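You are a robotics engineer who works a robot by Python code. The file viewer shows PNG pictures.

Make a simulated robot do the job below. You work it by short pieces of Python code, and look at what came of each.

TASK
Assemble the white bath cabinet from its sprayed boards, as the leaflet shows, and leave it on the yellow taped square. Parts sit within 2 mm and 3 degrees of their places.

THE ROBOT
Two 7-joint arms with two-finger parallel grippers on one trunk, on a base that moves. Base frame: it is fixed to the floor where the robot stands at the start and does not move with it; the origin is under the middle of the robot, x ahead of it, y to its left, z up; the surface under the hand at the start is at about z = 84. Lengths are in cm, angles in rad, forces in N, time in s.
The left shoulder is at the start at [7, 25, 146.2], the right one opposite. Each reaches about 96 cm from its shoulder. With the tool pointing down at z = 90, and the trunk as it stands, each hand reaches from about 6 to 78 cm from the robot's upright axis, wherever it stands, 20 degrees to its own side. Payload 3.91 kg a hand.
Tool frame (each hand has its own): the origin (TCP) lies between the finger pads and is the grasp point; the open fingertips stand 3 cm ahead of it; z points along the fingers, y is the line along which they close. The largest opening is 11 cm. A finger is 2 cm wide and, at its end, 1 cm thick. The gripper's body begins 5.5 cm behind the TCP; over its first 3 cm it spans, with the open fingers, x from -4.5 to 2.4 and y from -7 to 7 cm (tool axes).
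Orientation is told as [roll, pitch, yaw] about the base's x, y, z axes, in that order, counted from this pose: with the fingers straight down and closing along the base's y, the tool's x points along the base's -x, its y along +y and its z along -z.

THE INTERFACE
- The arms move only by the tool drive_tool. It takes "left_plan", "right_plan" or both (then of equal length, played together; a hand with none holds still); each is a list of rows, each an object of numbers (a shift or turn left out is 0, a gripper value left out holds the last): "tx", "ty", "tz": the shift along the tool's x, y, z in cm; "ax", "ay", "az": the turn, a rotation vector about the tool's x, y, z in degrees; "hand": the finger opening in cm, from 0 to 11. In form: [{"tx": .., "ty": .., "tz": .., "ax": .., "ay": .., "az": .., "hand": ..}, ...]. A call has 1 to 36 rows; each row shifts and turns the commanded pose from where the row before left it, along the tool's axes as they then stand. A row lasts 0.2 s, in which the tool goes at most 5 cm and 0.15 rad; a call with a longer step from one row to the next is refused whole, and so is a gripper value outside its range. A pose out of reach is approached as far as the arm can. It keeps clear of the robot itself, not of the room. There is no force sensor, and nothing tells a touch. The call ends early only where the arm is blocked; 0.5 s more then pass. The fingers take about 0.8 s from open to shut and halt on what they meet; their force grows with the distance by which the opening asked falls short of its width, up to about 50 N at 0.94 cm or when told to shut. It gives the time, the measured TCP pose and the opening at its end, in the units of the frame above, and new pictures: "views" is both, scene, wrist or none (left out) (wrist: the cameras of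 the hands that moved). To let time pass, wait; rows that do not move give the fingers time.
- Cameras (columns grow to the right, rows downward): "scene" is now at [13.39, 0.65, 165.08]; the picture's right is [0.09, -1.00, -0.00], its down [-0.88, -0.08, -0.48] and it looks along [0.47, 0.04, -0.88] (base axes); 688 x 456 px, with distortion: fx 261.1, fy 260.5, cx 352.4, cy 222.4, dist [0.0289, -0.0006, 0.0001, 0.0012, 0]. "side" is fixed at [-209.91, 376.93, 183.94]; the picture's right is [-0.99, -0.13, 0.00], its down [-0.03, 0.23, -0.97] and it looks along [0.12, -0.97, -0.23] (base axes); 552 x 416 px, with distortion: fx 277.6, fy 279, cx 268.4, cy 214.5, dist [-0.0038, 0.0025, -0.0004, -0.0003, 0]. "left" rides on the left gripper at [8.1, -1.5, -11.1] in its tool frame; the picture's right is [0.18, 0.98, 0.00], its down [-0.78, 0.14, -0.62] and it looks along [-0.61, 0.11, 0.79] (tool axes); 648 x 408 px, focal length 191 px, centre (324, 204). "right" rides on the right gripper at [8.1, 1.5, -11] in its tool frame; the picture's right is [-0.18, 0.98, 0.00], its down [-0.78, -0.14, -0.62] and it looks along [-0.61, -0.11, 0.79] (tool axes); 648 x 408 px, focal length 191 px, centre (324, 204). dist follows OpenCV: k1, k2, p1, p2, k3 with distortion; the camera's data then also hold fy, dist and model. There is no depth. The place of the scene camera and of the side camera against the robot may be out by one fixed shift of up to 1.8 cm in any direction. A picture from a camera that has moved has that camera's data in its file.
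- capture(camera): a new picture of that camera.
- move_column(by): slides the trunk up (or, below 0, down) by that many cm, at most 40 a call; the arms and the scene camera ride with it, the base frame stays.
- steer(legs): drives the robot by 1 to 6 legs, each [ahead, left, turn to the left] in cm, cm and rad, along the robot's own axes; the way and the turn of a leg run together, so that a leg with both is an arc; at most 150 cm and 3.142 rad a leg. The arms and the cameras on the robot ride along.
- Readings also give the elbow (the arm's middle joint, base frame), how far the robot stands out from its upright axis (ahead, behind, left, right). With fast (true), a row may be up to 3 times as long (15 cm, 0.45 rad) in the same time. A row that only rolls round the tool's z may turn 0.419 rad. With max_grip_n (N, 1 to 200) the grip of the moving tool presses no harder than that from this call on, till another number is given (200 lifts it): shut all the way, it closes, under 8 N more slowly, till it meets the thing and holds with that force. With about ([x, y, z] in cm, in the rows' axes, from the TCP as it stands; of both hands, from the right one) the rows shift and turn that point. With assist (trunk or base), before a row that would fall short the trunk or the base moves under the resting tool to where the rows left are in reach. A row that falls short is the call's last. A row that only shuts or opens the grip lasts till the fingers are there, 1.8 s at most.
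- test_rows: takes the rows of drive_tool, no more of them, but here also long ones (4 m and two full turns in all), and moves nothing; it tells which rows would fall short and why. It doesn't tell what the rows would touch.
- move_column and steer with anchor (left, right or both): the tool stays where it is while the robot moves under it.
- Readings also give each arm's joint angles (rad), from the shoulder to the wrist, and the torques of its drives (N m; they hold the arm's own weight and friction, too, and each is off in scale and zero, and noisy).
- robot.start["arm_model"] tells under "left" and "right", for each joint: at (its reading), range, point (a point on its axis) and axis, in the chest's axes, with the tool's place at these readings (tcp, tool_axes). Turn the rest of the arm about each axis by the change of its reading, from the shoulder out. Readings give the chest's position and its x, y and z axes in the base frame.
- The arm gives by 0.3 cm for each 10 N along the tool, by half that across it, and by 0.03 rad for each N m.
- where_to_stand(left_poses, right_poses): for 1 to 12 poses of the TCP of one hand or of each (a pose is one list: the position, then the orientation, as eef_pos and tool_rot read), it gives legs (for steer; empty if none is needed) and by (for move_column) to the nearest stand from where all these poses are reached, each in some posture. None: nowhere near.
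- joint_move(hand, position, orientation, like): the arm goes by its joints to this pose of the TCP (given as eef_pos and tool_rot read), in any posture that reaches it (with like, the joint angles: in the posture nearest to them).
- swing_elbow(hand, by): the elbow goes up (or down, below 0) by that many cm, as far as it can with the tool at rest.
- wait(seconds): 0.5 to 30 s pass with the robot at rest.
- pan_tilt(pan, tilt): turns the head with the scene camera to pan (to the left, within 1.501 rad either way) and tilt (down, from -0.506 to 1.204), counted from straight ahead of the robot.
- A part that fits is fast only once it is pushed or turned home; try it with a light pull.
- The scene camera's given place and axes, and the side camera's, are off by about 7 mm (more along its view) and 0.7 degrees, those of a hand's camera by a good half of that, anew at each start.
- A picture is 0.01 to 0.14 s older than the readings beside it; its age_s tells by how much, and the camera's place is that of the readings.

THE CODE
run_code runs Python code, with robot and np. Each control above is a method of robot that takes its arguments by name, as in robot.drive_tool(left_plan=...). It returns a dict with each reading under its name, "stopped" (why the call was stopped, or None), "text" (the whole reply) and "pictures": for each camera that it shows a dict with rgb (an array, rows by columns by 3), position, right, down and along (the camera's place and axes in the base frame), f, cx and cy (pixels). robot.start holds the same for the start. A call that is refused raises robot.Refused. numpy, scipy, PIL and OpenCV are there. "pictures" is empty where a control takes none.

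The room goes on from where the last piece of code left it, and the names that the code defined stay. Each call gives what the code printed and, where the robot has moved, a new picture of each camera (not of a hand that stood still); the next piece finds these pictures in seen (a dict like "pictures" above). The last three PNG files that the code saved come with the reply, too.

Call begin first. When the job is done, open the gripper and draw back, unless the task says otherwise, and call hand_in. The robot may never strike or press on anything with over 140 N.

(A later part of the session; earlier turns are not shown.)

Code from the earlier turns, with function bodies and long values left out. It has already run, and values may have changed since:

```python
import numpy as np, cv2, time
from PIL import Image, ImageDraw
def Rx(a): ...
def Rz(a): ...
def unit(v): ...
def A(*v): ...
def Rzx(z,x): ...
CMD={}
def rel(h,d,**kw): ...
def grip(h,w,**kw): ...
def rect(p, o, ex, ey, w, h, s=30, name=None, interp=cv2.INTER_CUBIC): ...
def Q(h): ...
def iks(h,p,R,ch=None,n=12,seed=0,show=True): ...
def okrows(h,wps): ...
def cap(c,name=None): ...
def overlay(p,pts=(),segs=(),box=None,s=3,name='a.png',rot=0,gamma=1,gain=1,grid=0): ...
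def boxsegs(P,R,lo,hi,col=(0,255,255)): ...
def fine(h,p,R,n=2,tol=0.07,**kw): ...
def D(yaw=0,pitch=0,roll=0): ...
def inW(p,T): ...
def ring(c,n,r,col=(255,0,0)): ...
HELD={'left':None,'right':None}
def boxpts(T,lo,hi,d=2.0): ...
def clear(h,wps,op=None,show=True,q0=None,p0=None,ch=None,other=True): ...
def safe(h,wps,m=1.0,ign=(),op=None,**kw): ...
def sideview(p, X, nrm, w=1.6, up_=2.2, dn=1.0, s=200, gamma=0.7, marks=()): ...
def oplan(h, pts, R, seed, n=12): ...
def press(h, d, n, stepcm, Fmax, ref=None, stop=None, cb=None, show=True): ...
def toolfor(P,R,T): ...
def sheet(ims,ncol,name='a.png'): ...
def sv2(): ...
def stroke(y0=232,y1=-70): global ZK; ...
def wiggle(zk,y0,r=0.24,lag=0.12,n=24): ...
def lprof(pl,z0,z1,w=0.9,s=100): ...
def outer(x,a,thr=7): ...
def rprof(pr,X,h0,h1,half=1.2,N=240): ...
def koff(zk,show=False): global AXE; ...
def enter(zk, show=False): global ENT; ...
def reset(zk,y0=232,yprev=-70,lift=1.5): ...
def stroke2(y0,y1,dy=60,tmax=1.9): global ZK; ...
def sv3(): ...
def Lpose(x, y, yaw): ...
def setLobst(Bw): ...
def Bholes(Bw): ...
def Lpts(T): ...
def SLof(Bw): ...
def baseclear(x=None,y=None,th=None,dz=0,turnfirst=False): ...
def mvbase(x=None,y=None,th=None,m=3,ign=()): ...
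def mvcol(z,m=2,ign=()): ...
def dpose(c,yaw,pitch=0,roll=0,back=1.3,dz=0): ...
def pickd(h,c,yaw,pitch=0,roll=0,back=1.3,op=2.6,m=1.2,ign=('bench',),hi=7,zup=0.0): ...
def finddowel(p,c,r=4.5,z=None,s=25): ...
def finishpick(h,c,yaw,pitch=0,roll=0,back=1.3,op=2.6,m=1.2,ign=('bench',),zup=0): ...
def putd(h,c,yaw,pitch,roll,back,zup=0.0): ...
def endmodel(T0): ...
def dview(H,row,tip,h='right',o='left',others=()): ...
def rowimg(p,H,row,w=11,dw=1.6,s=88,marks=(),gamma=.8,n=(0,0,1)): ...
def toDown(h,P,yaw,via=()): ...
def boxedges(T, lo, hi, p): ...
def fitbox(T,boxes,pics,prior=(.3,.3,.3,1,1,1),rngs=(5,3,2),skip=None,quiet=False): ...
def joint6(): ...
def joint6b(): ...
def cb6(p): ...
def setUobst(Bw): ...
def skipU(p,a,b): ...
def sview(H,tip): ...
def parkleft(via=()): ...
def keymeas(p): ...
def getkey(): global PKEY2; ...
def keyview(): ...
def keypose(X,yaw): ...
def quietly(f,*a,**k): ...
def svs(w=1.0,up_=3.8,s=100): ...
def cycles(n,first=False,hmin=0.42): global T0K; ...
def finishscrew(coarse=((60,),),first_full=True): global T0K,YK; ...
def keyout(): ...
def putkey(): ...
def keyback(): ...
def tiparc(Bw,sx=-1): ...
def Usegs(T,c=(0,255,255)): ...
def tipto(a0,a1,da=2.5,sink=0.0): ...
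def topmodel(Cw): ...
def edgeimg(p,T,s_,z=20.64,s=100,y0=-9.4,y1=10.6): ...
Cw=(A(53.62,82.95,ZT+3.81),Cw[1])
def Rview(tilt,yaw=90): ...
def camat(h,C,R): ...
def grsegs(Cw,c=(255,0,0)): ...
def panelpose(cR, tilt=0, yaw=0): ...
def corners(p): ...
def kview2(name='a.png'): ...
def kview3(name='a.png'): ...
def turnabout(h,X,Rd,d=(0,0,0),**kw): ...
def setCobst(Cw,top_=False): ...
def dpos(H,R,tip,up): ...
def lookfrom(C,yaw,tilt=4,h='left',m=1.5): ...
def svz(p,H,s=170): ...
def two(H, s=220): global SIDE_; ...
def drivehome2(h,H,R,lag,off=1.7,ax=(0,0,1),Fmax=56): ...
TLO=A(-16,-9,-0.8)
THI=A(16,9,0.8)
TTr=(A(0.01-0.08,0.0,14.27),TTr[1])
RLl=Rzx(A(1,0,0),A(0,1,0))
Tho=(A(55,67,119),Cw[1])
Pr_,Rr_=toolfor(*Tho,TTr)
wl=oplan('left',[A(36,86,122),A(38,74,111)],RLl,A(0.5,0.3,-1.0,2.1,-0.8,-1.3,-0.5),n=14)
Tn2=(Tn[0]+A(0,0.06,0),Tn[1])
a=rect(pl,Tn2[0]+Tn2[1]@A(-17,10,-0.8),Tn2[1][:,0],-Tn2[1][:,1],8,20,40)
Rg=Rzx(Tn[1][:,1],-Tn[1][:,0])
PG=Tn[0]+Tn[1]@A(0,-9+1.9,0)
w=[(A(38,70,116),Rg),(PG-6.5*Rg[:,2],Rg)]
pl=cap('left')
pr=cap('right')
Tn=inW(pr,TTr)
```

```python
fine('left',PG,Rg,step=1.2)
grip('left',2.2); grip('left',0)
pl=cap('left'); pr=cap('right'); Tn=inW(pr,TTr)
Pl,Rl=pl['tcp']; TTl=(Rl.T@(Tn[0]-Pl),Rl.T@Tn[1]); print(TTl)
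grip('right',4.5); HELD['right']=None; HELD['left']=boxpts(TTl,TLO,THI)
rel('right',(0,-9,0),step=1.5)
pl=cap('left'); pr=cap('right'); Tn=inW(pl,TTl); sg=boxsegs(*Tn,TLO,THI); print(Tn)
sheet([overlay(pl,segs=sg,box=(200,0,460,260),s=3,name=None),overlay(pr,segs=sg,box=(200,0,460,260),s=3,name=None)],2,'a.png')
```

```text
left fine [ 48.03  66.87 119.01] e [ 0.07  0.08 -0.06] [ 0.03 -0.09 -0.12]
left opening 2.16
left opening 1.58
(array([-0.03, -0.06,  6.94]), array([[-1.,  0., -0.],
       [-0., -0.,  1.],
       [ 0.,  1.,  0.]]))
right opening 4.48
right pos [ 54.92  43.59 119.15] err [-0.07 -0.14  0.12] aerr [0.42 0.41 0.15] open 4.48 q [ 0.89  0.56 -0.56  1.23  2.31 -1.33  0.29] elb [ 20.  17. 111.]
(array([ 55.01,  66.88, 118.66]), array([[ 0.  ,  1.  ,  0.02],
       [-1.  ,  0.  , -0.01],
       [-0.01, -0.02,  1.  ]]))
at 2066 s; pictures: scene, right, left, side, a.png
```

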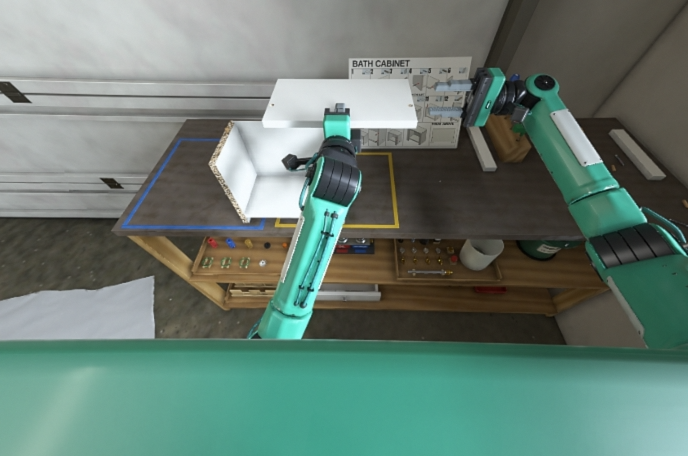

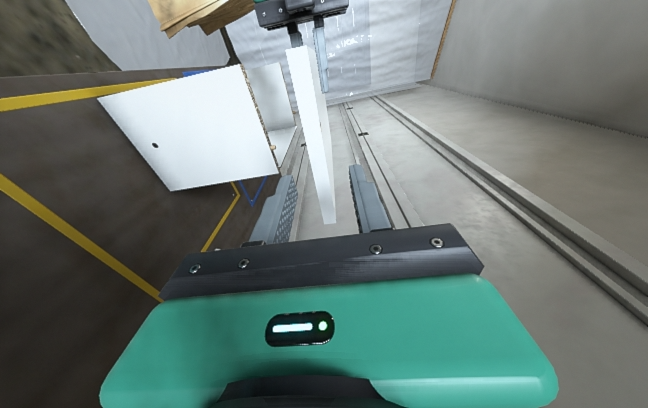

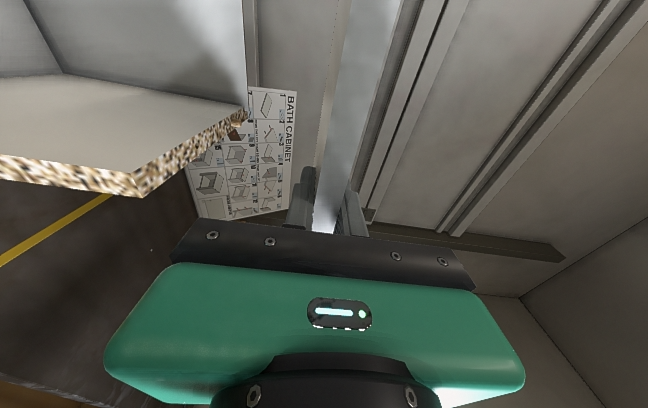

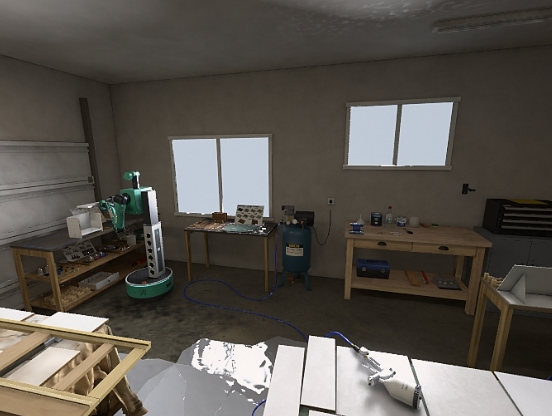

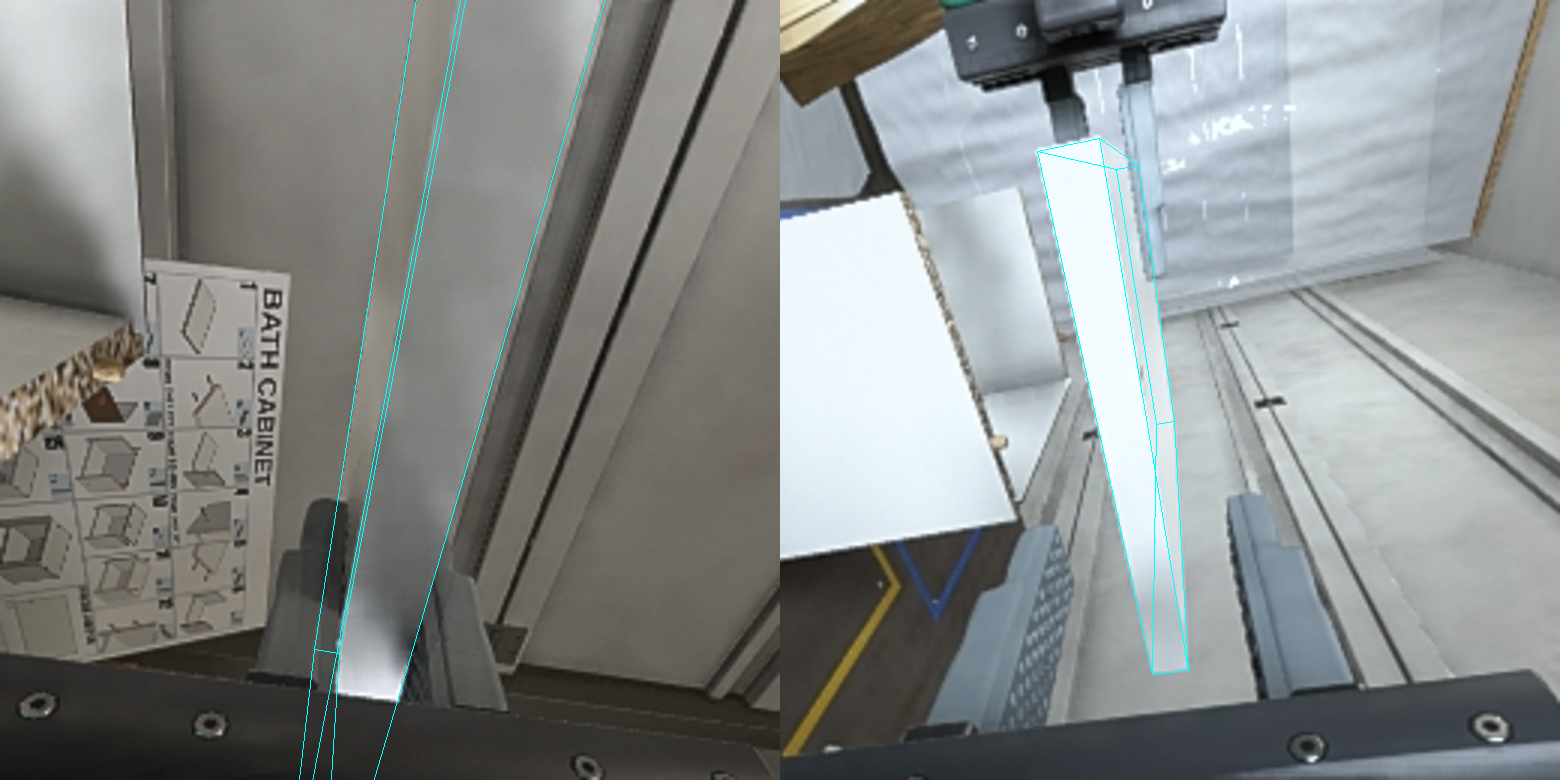

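```python
TTl=(A(-0.03,0.0,6.94),TTl[1])
safe('right',[(A(55,38,117),CMD['right'][1])],m=2,step=3,quiet=True)
mvbase(-11,72,0)
def toppose(dz=0,dx=0,dy=0,yaw=0,tilt=0):
    # tilt>0 lifts the left end; turns about the right dowel's hole
    Rt=Rz(yaw)@Rx(tilt)@Cw[1]; Xh=DR+A(dx,dy,dz)
    return toolfor(Xh-Rt@A(15.2,4.0,-0.8),Rt,TTl)
DR=A(58.3,67.85,108.33)
Pq,Rq=toppose(3.0)
w=[(A(Pq[0],Pq[1],117),Rq),(Pq,Rq)]; clear('left',w); safe('left',w,m=1.0,step=2)
fine('left',Pq,Rq,step=1)
def Rside(yaw,tilt=0):
    z=Rview(tilt,yaw)[:,2]; return Rzx(z,unit(np.cross(A(0,0,1),z)))
R1=Rside(90); P1=camat('right',A(56,53,105.5),R1); print(P1,R1)
w=[(A(62,52,112),R1),(P1,R1)]; clear('right',w); print(okrows('right',w))
```

```text
baseW [-11.06  72.13  -0.03]
clear {'held-SL': 2.8, 'held-SR': 2.8, 'held-BK': 2.3, 'held-dL': 2.1, 'held-dR': 2.1} ikerr 0.00 marg 0.30 q [ 0.08 -0.   -0.42  2.15 -0.62 -0.76 -1.06]
left pos [ 47.49  82.9  111.95] err [ 0.13 -0.19 -0.16] aerr [0.03 0.72 0.06] open 1.59 q [ 0.08 -0.   -0.43  2.16 -0.63 -0.79 -1.06] elb [ 1. 96. 91.]
left fine [ 47.3   83.17 112.03] e [-0.06  0.07 -0.08] [-0.21 -0.03  0.1 ]
[ 64.1  64.  104. ] [[-1.  0.  0.]
 [ 0.  0.  1.]
 [ 0.  1. -0.]]
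clear {'SR': -0.1, 'BK': 1.1, 'dR': 4.6, 'oheld': 3.5} ikerr 0.00 marg 0.55 q [ 0.92  0.24 -0.63  0.71  2.21 -1.37 -0.08]
(True, 'every row is in reach')
at 2073 s; pictures: scene, right, left, side
```

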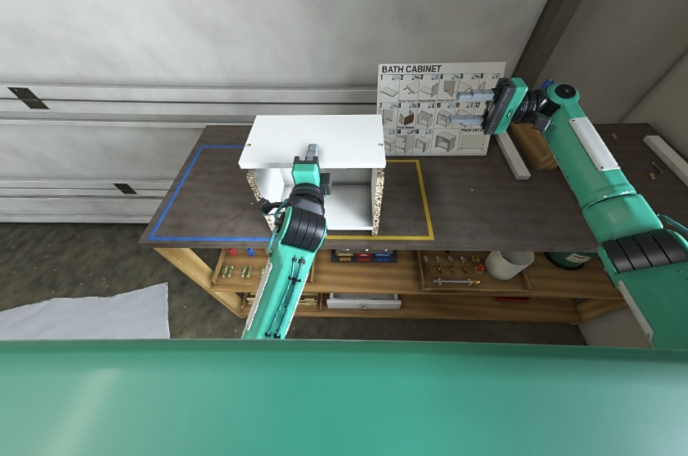

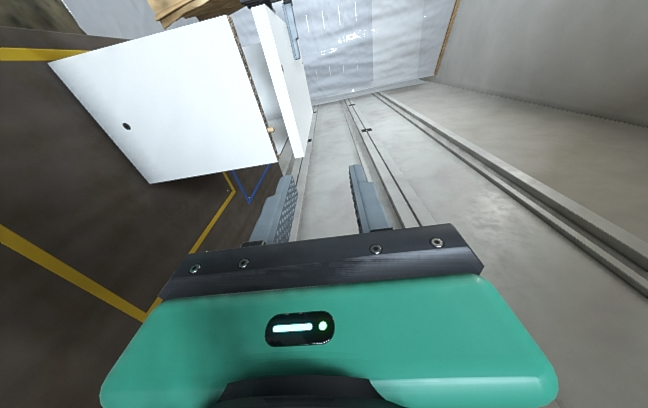

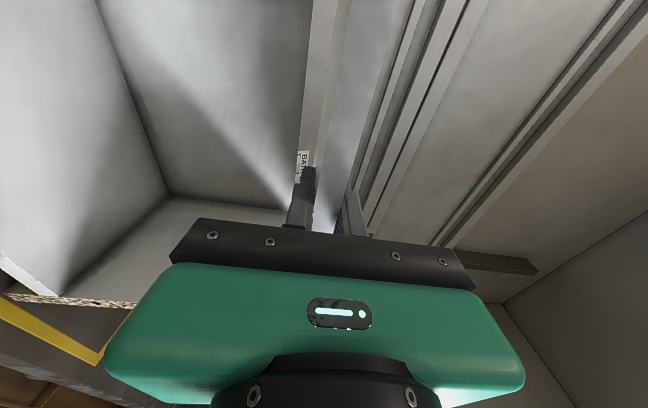

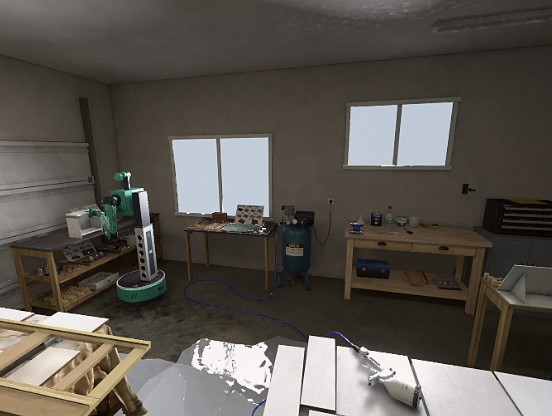

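```python
R1=Rside(88); P1=camat('right',A(58.0,53.5,105.3),R1)
w=[(A(64,54,110),R1),(P1,R1)]; clear('right',w); safe('right',w,m=1.5,step=2.5,hand=None) if False else safe('right',w,m=1.5,step=2.5)
fine('left',*toppose(1.7),step=0.7)
def tsegs(T):
    P,R=T; out=boxsegs(P,R,TLO,THI)
    for s in(-1,1):
        out+=ring(P+R@A(15.2*s,4.0,-0.8),R[:,2],0.4)+ring(P+R@A(15.2*s,-3.0,-0.8),R[:,2],0.35)
    return out
pl=cap('left'); pr=cap('right','tp1'); Tn=inW(pl,TTl); print(Tn, Tn[0]+Tn[1]@A(15.2,4,-0.8))
def fv(p,X,w=6,up_=4,dn=2.5,s=130):
    n=X-p['position']; n[2]=0; n=unit(n); print('u axis',A(n[1],-n[0],0)); return sideview(p,X,n,w=w,up_=up_,dn=dn,s=s)
sheet([fv(pr,DR)],1,'a.png')
overlay(pr,segs=tsegs(Tn)+Usegs(Cw,(255,255,0)),box=(240,0,440,200),s=6,name='b.png',rot=90)
```

```text
clear {'SR': 2.4, 'BK': 3.0, 'oheld': 4.0} ikerr 0.00 marg 0.50 q [ 0.99  0.18 -0.62  0.54  2.21 -1.39 -0.15]
right pos [ 66.6   64.4  103.98] err [0.12 0.19 0.18] aerr [ 0.01 -0.17  0.07] open 4.48 q [ 0.97  0.2  -0.61  0.6   2.19 -1.38 -0.12] elb [ 29.  41. 110.]
left fine [ 47.43  83.05 110.77] e [ 0.07 -0.04 -0.04] [ 0.07  0.12 -0.26]
(array([ 54.37,  82.98, 110.77]), array([[-0.,  1.,  0.],
       [-1., -0., -0.],
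       [-0., -0.,  1.]])) [ 58.3   67.76 109.94]
u axis [ 1. -0.  0.]
at 2078 s; pictures: scene, right, left, side, a.png, b.png
```

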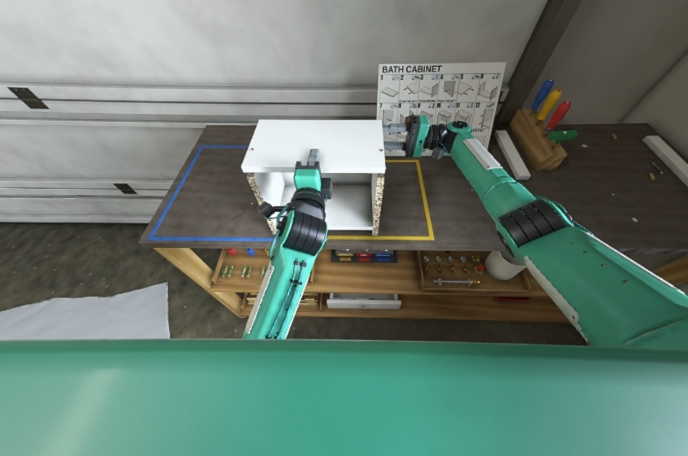

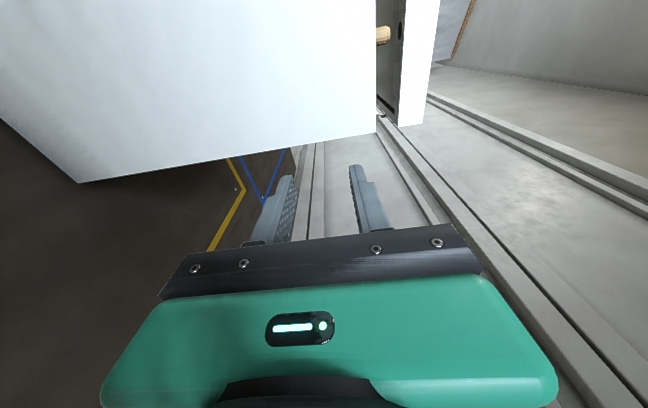

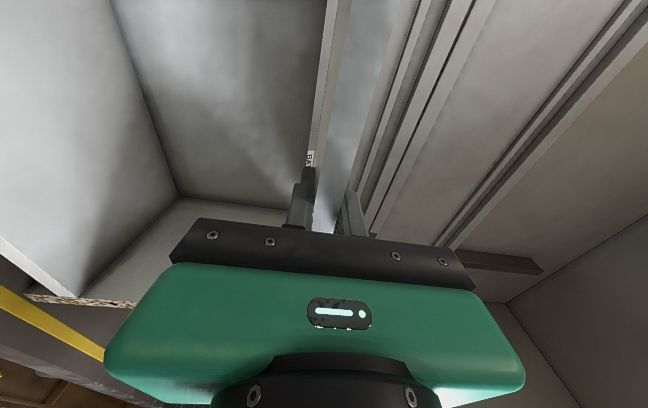

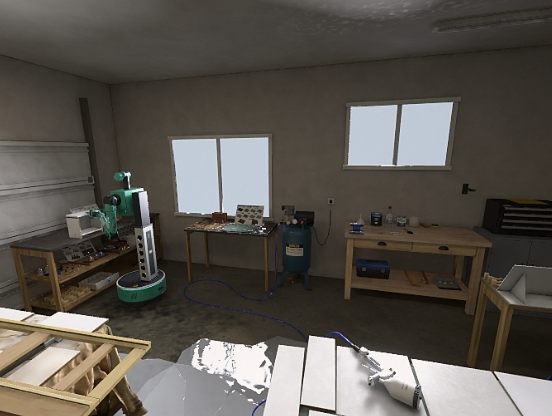

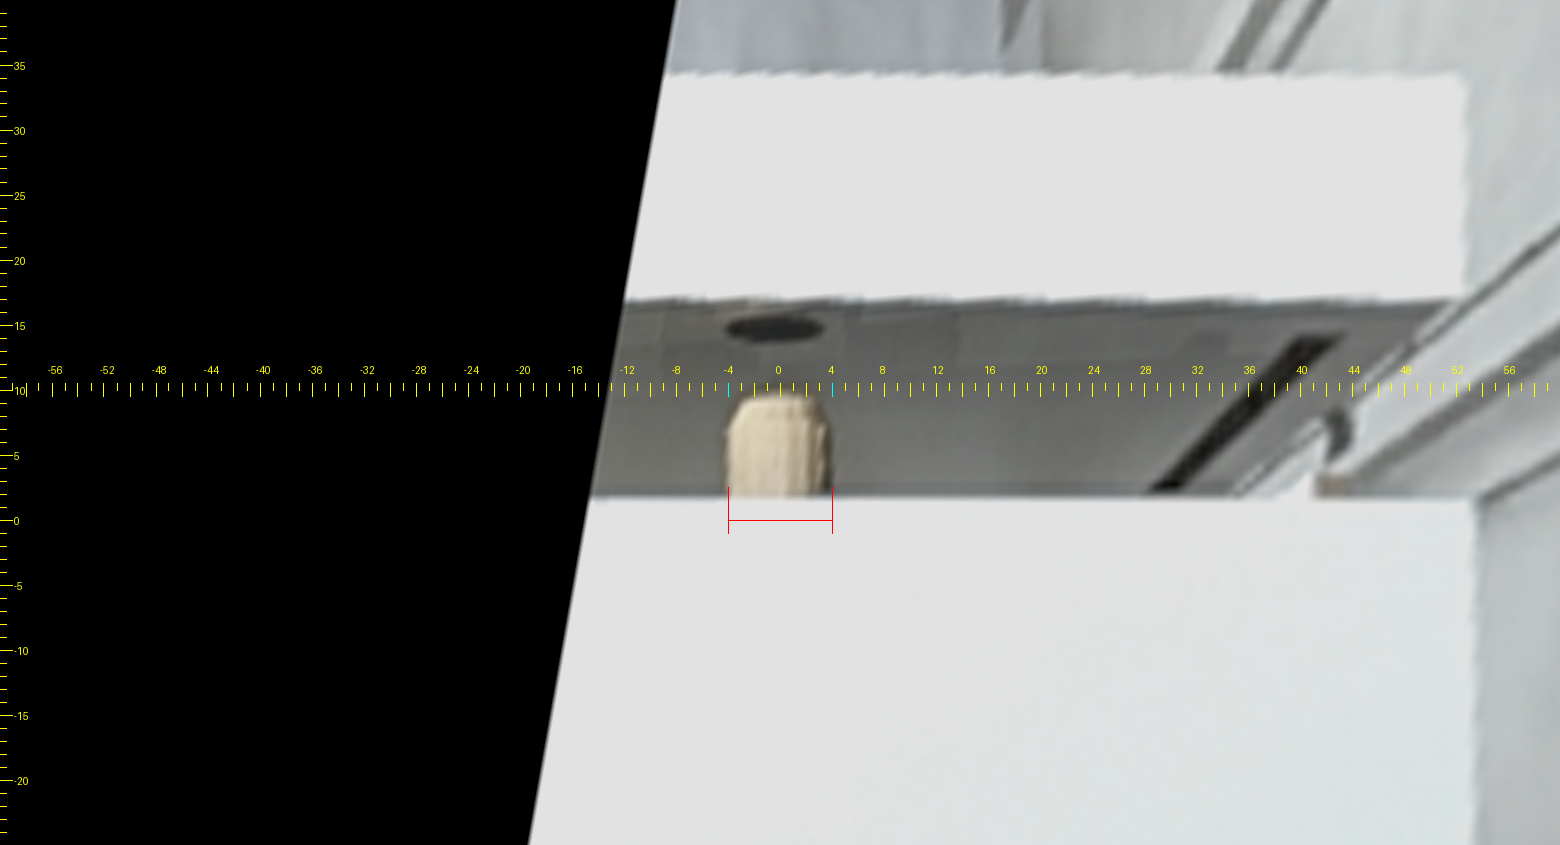

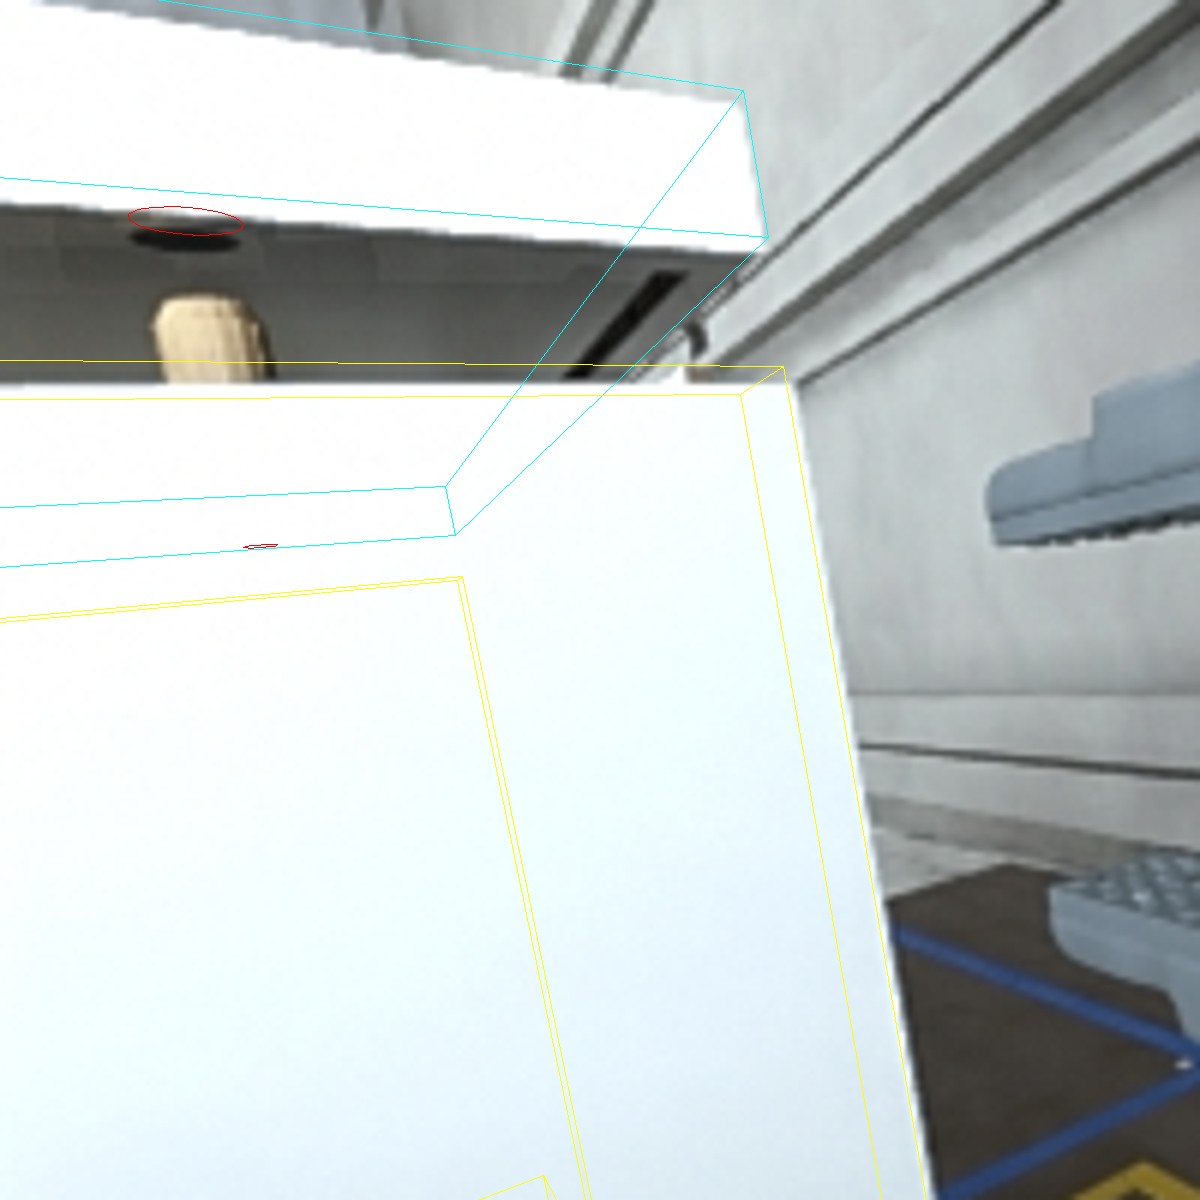

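```python
R3=Rside(80); P3=camat('right',A(43.3,50,110.5),R3)
R2=Rside(38); P2=camat('right',A(44.5,60.5,105),R2)
w=[(A(64,56,106),R1),(P3,R3)]; clear('right',w); safe('right',w,m=1.5,step=3,quiet=True); p3=cap('right','tp3')
w=[(P2+A(0,-3,0),R2),(P2,R2)]; clear('right',w); safe('right',w,m=1.5,step=3,quiet=True); p2=cap('right','tp2')
FL=A(45.3,99.0,108.33); FR=A(45.3,67.05,108.33)
sheet([fv(p2,DR,w=3,s=130),fv(p2,FR,w=3,s=130)],2,'a.png')
sheet([fv(p3,FL,w=3,s=130,dn=4),fv(p3,FR,w=3,s=130,dn=4)],2,'b.png')
```

```text
clear {'SR': 2.9, 'BK': 4.1, 'oheld': 3.5} ikerr 0.00 marg 0.58 q [ 0.58  0.55 -0.54  1.51  2.17 -0.99  0.24]
clear {'SR': 3.4, 'BK': 5.1, 'dR': 4.5, 'oheld': 4.7} ikerr 0.00 marg 0.73 q [ 0.79  0.72 -1.2   1.66  2.01  0.25  0.56]
u axis [ 0.46 -0.89  0.  ]
u axis [ 1.   -0.08  0.  ]
code54:10: RuntimeWarning: invalid value encountered in divide
  a=a.astype(float); a=np.clip(a*215/np.percentile(a,98),0,255); im=Image.fromarray((255*(a/255)**gamma).astype(np.uint8)); d=ImageDraw.Draw(im)
code54:10: RuntimeWarning: invalid value encountered in cast
  a=a.astype(float); a=np.clip(a*215/np.percentile(a,98),0,255); im=Image.fromarray((255*(a/255)**gamma).astype(np.uint8)); d=ImageDraw.Draw(im)
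u axis [ 1.   -0.03  0.  ]
u axis [ 1.   -0.08  0.  ]
at 2082 s; pictures: scene, right, side, a.png, b.png
```

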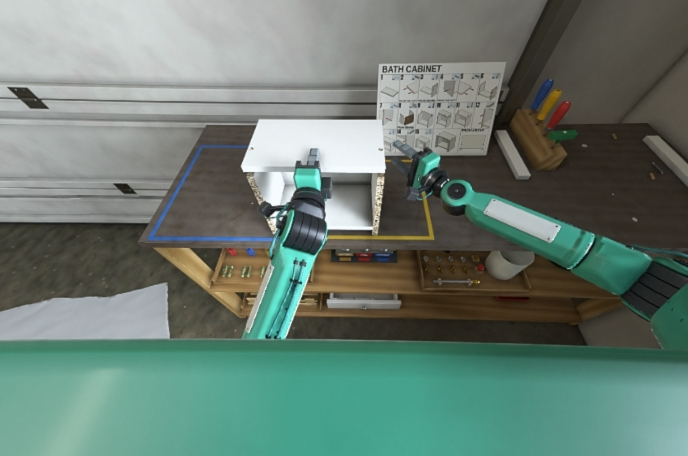

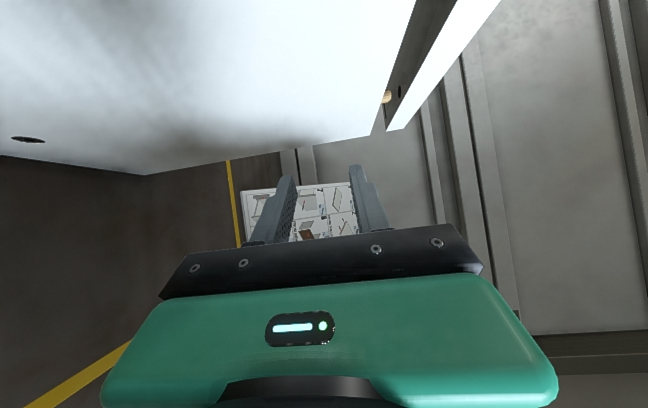

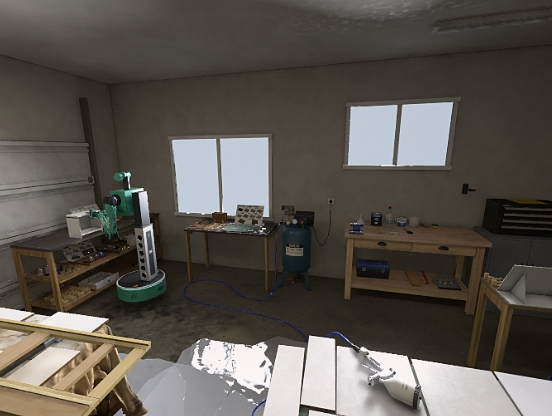

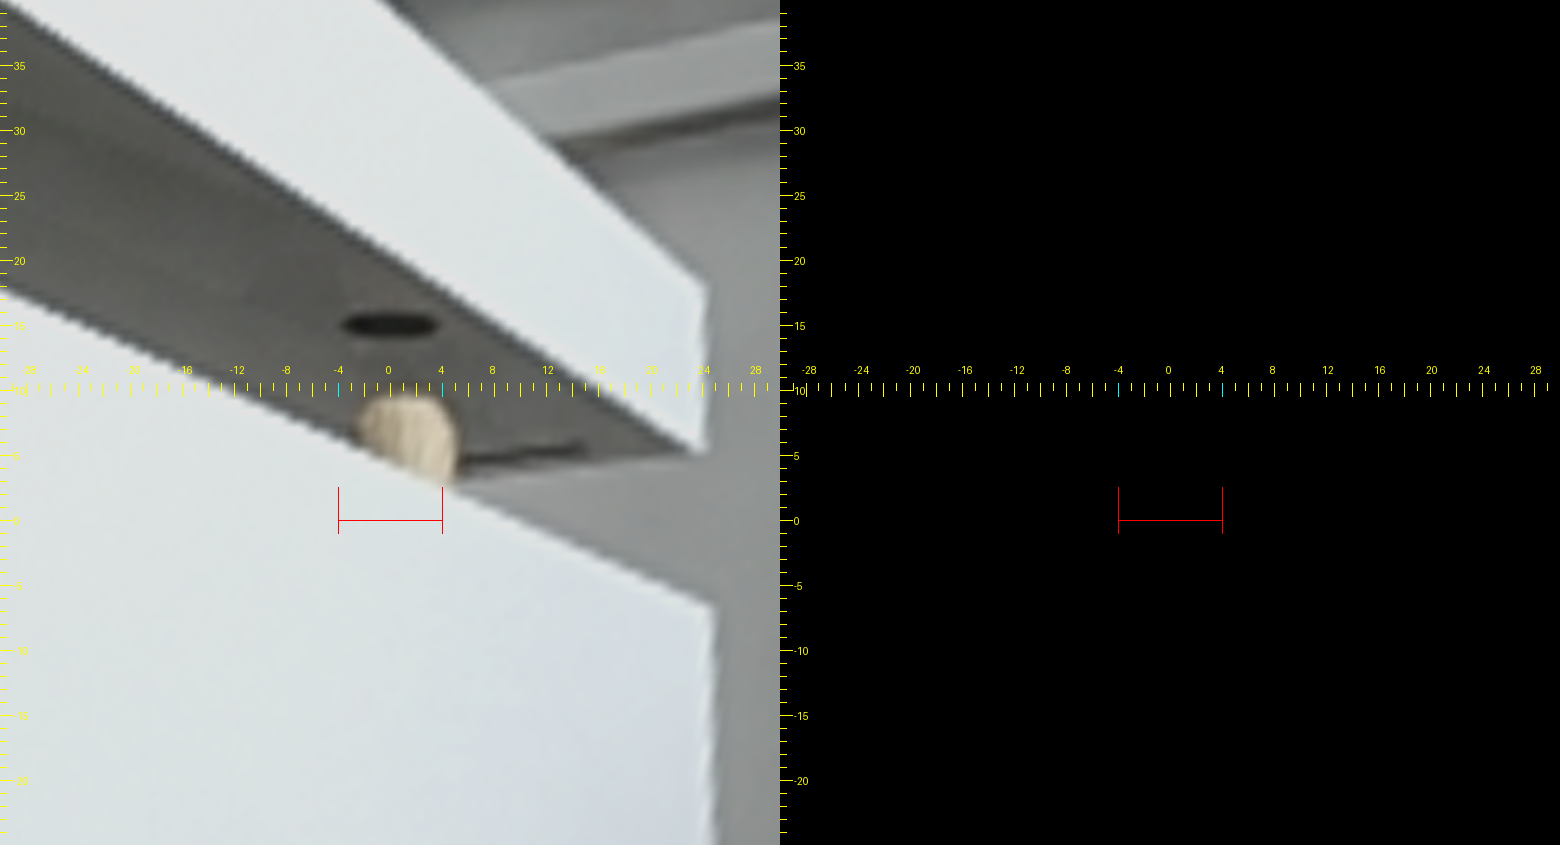

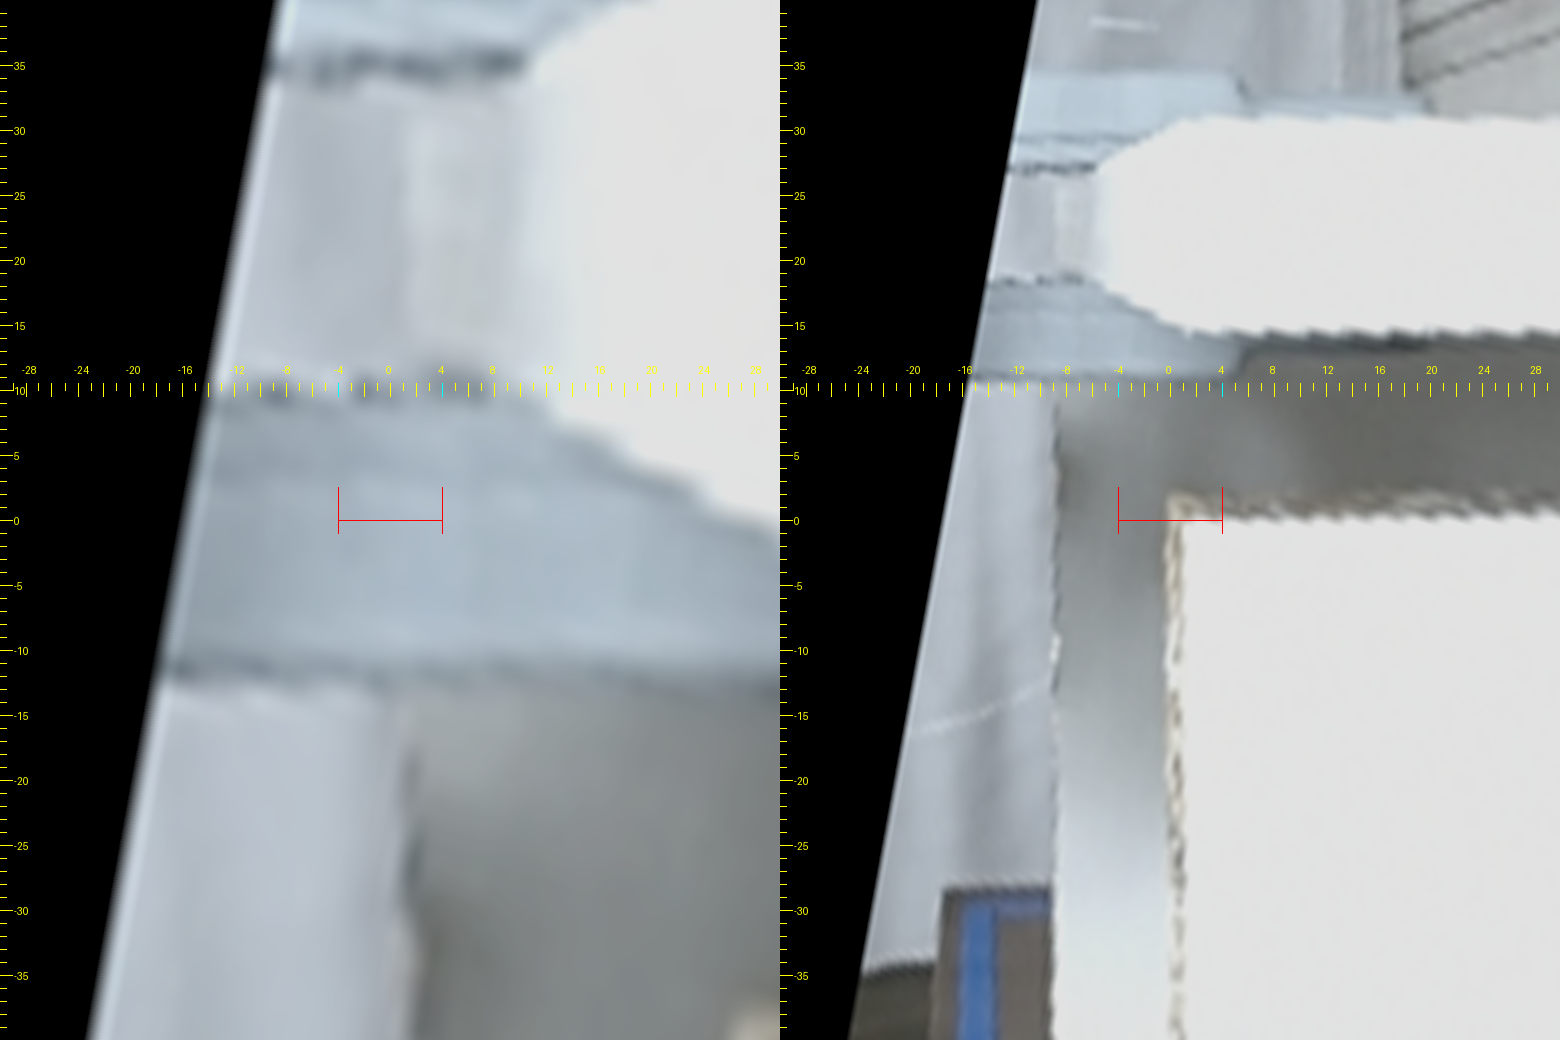

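```python
rel('left',(0.03,-0.14,-0.35),step=0.2,quiet=True)
pl=cap('left'); p2=cap('right'); Tn=inW(pl,TTl); print(Tn[0]+Tn[1]@A(15.2,4,-0.8),Tn[0]+Tn[1]@A(-15.2,4,-0.8),Tn[1][2])
sheet([fv(p2,DR,w=1.8,up_=2.5,dn=0.5,s=260)],2,'a.png')
```

```text
[ 58.29  67.65 109.66] [ 58.41  98.05 109.71] [-0. -0.  1.]
u axis [ 0.47 -0.88  0.  ]
at 2083 s; pictures: scene, side, a.png
```

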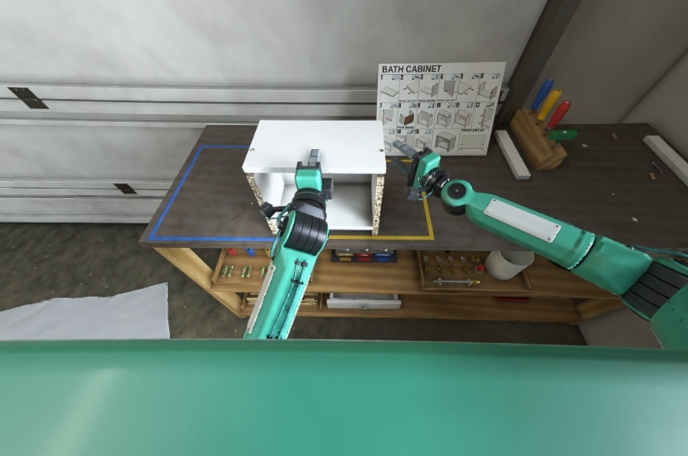

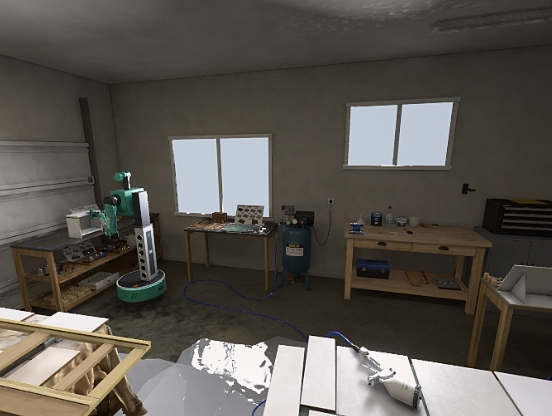

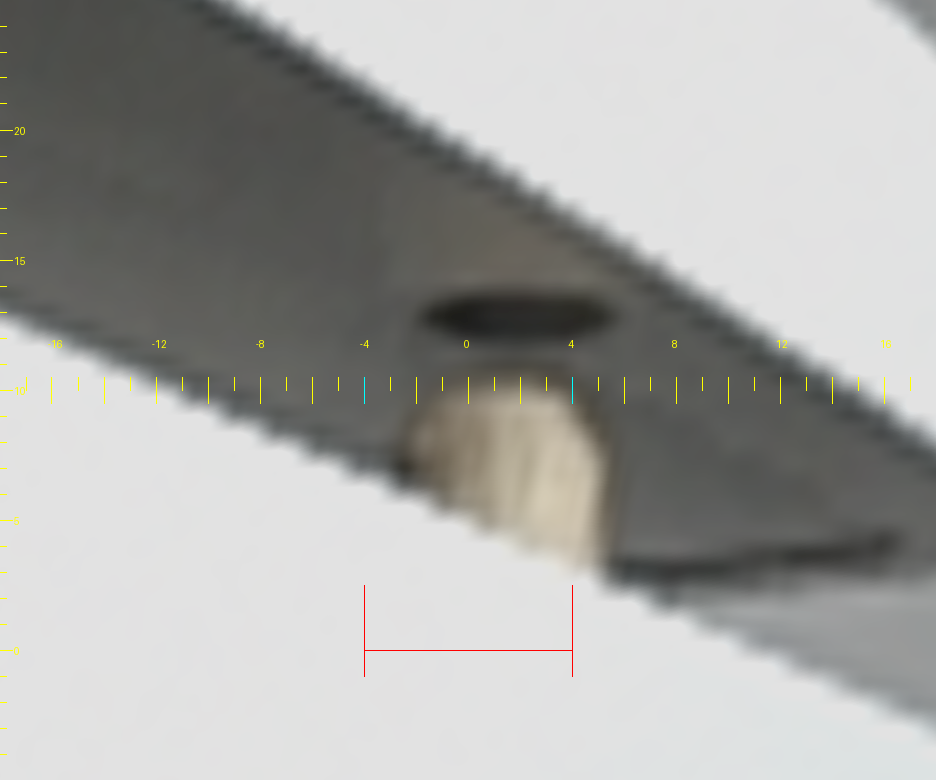

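```python
def tlog(p):
    T=inW(p,TTl); print('  R',np.round(T[0]+T[1]@A(15.2,4,-0.8),2),'L',np.round(T[0]+T[1]@A(-15.2,4,-0.8),2),'front z %.2f'%(T[0]+T[1]@A(0,-9,-0.8))[2])
log=press('left',(0,0,-1),7,0.2,9,cb=tlog)
p2=cap('right'); sheet([fv(p2,DR,w=3,up_=2.5,dn=1.5,s=200)],2,'a.png')
```

```text
R [ 58.32  67.62 109.36] L [ 58.44  98.02 109.41] front z 109.40
  R [ 58.33  67.58 109.24] L [ 58.42  97.98 109.16] front z 109.13
  R [ 58.37  67.71 109.02] L [ 58.4   98.11 109.07] front z 108.96
  R [ 58.3   67.74 109.01] L [ 58.36  98.14 109.04] front z 108.85
  R [ 58.41  67.77 108.94] L [ 58.49  98.17 109.05] front z 108.74
press (travel,lag,N) [(0.3, -0.1, 0), (0.56, -0.16, 2), (0.73, -0.13, 3), (0.83, -0.03, 5), (0.92, 0.08, 9)]
u axis [ 0.47 -0.88  0.  ]
at 2086 s; pictures: scene, left, side, a.png
```

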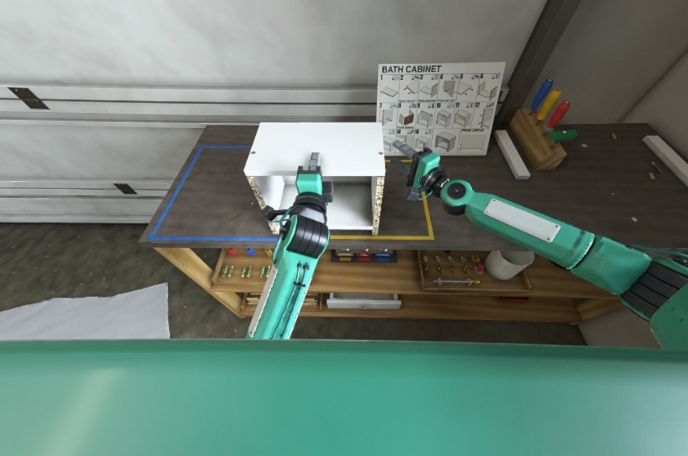

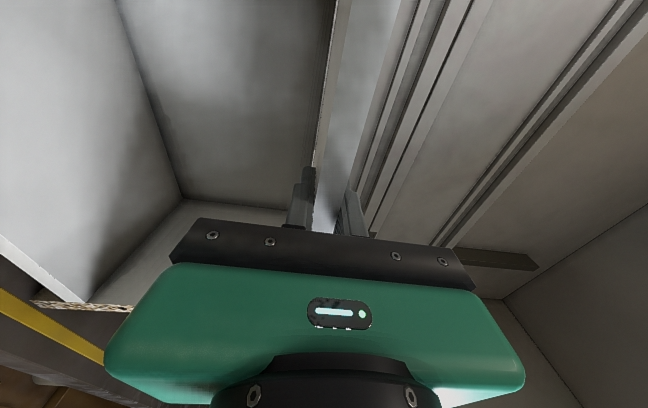

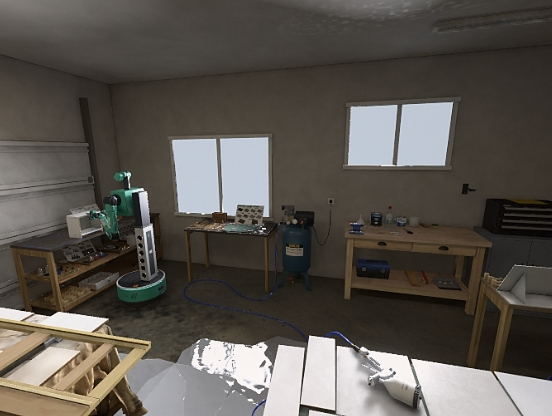

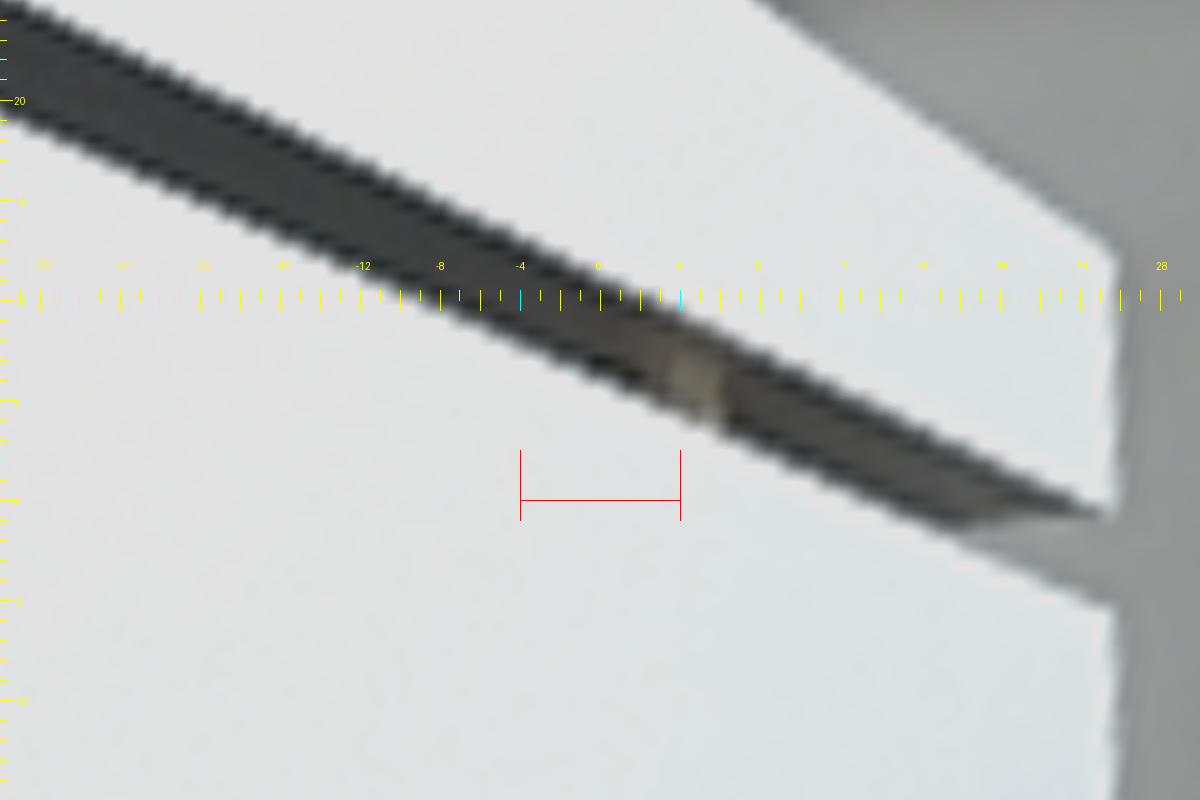

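```python
rel('left',(0,0,0.1),quiet=True)
grip('right',0)
PP=A(58.6,82.5,110.6+3.0)
Rp_=D(-30,-6)
w=[(A(50,55,110),R2),(A(52,56,121),Rside(45,30)),(A(56,62,120),Rp_),(PP+A(0,0,2.5),Rp_)]
clear('right',w); print(okrows('right',w))
```

```text
right opening 0.01
clear {'SR': 4.9, 'BK': 4.6, 'dR': 5.9, 'oheld': 2.6} ikerr 6.15 marg 0.03 q [ 1.97 -0.25 -2.34  0.87  2.36 -1.24  1.37]
(False, 'right hand would fall short: row 3, 4 (row 3: joint 3, 5 at its end (1 is at the shoulder); short by 7.2 cm and 1.082 rad; another posture of the arm reaches the last pose; with assist the robot looks for a place from which the rows are in reach)')
at 2088 s; pictures: scene, right, side
```

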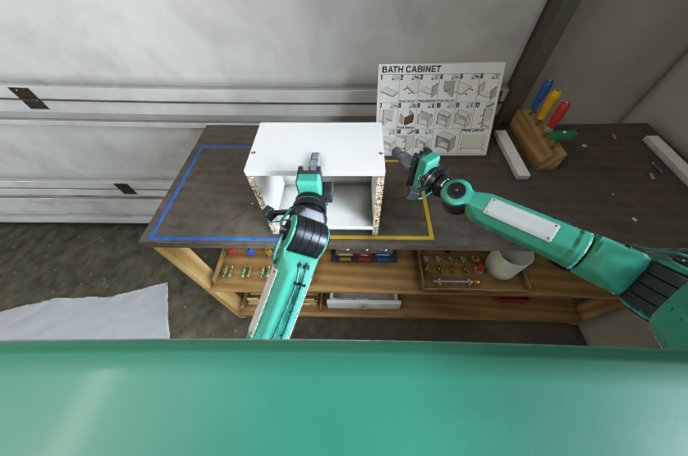

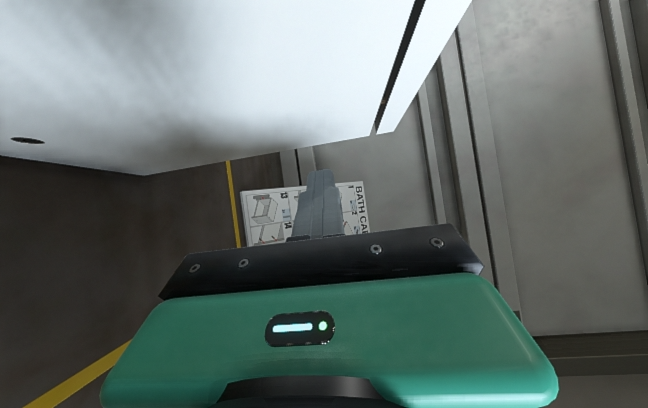

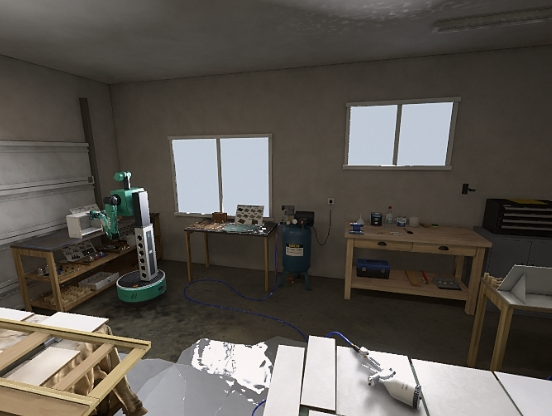

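```python
print(Q('right'))
Rp_=D(0,-5,5)
print(Rp_[:,2])
iks('right',PP,Rp_,n=8)
w=[(A(50,54,112),R2),(A(52,55,119),Rside(80,10)),(A(55,62,120),Rside(88,50)),(PP+A(0,0,3),Rp_)]
clear('right',w); print(okrows('right',w))
```

```text
[ 0.76  0.71 -1.16  1.67  2.09  0.23  0.46]
[ 0.09  0.09 -0.99]
[ 1.58 -0.04 -1.54  0.96  1.54 -1.48  1.01] marg 0.36 elb [ 35.37  50.74 131.37]
[ 1.64 -0.04 -1.66  0.96 -1.49  1.42 -2.13] marg 0.36 elb [ 35.28  50.78 133.47]
clear {'SR': 4.8, 'BK': 5.2, 'dR': 5.8, 'oheld': 3.1} ikerr 0.00 marg 0.36 q [ 1.66 -0.04 -1.6   0.95  1.64 -1.47  1.  ]
(True, 'every row is in reach')
at 2088 s; pictures: scene, side
```

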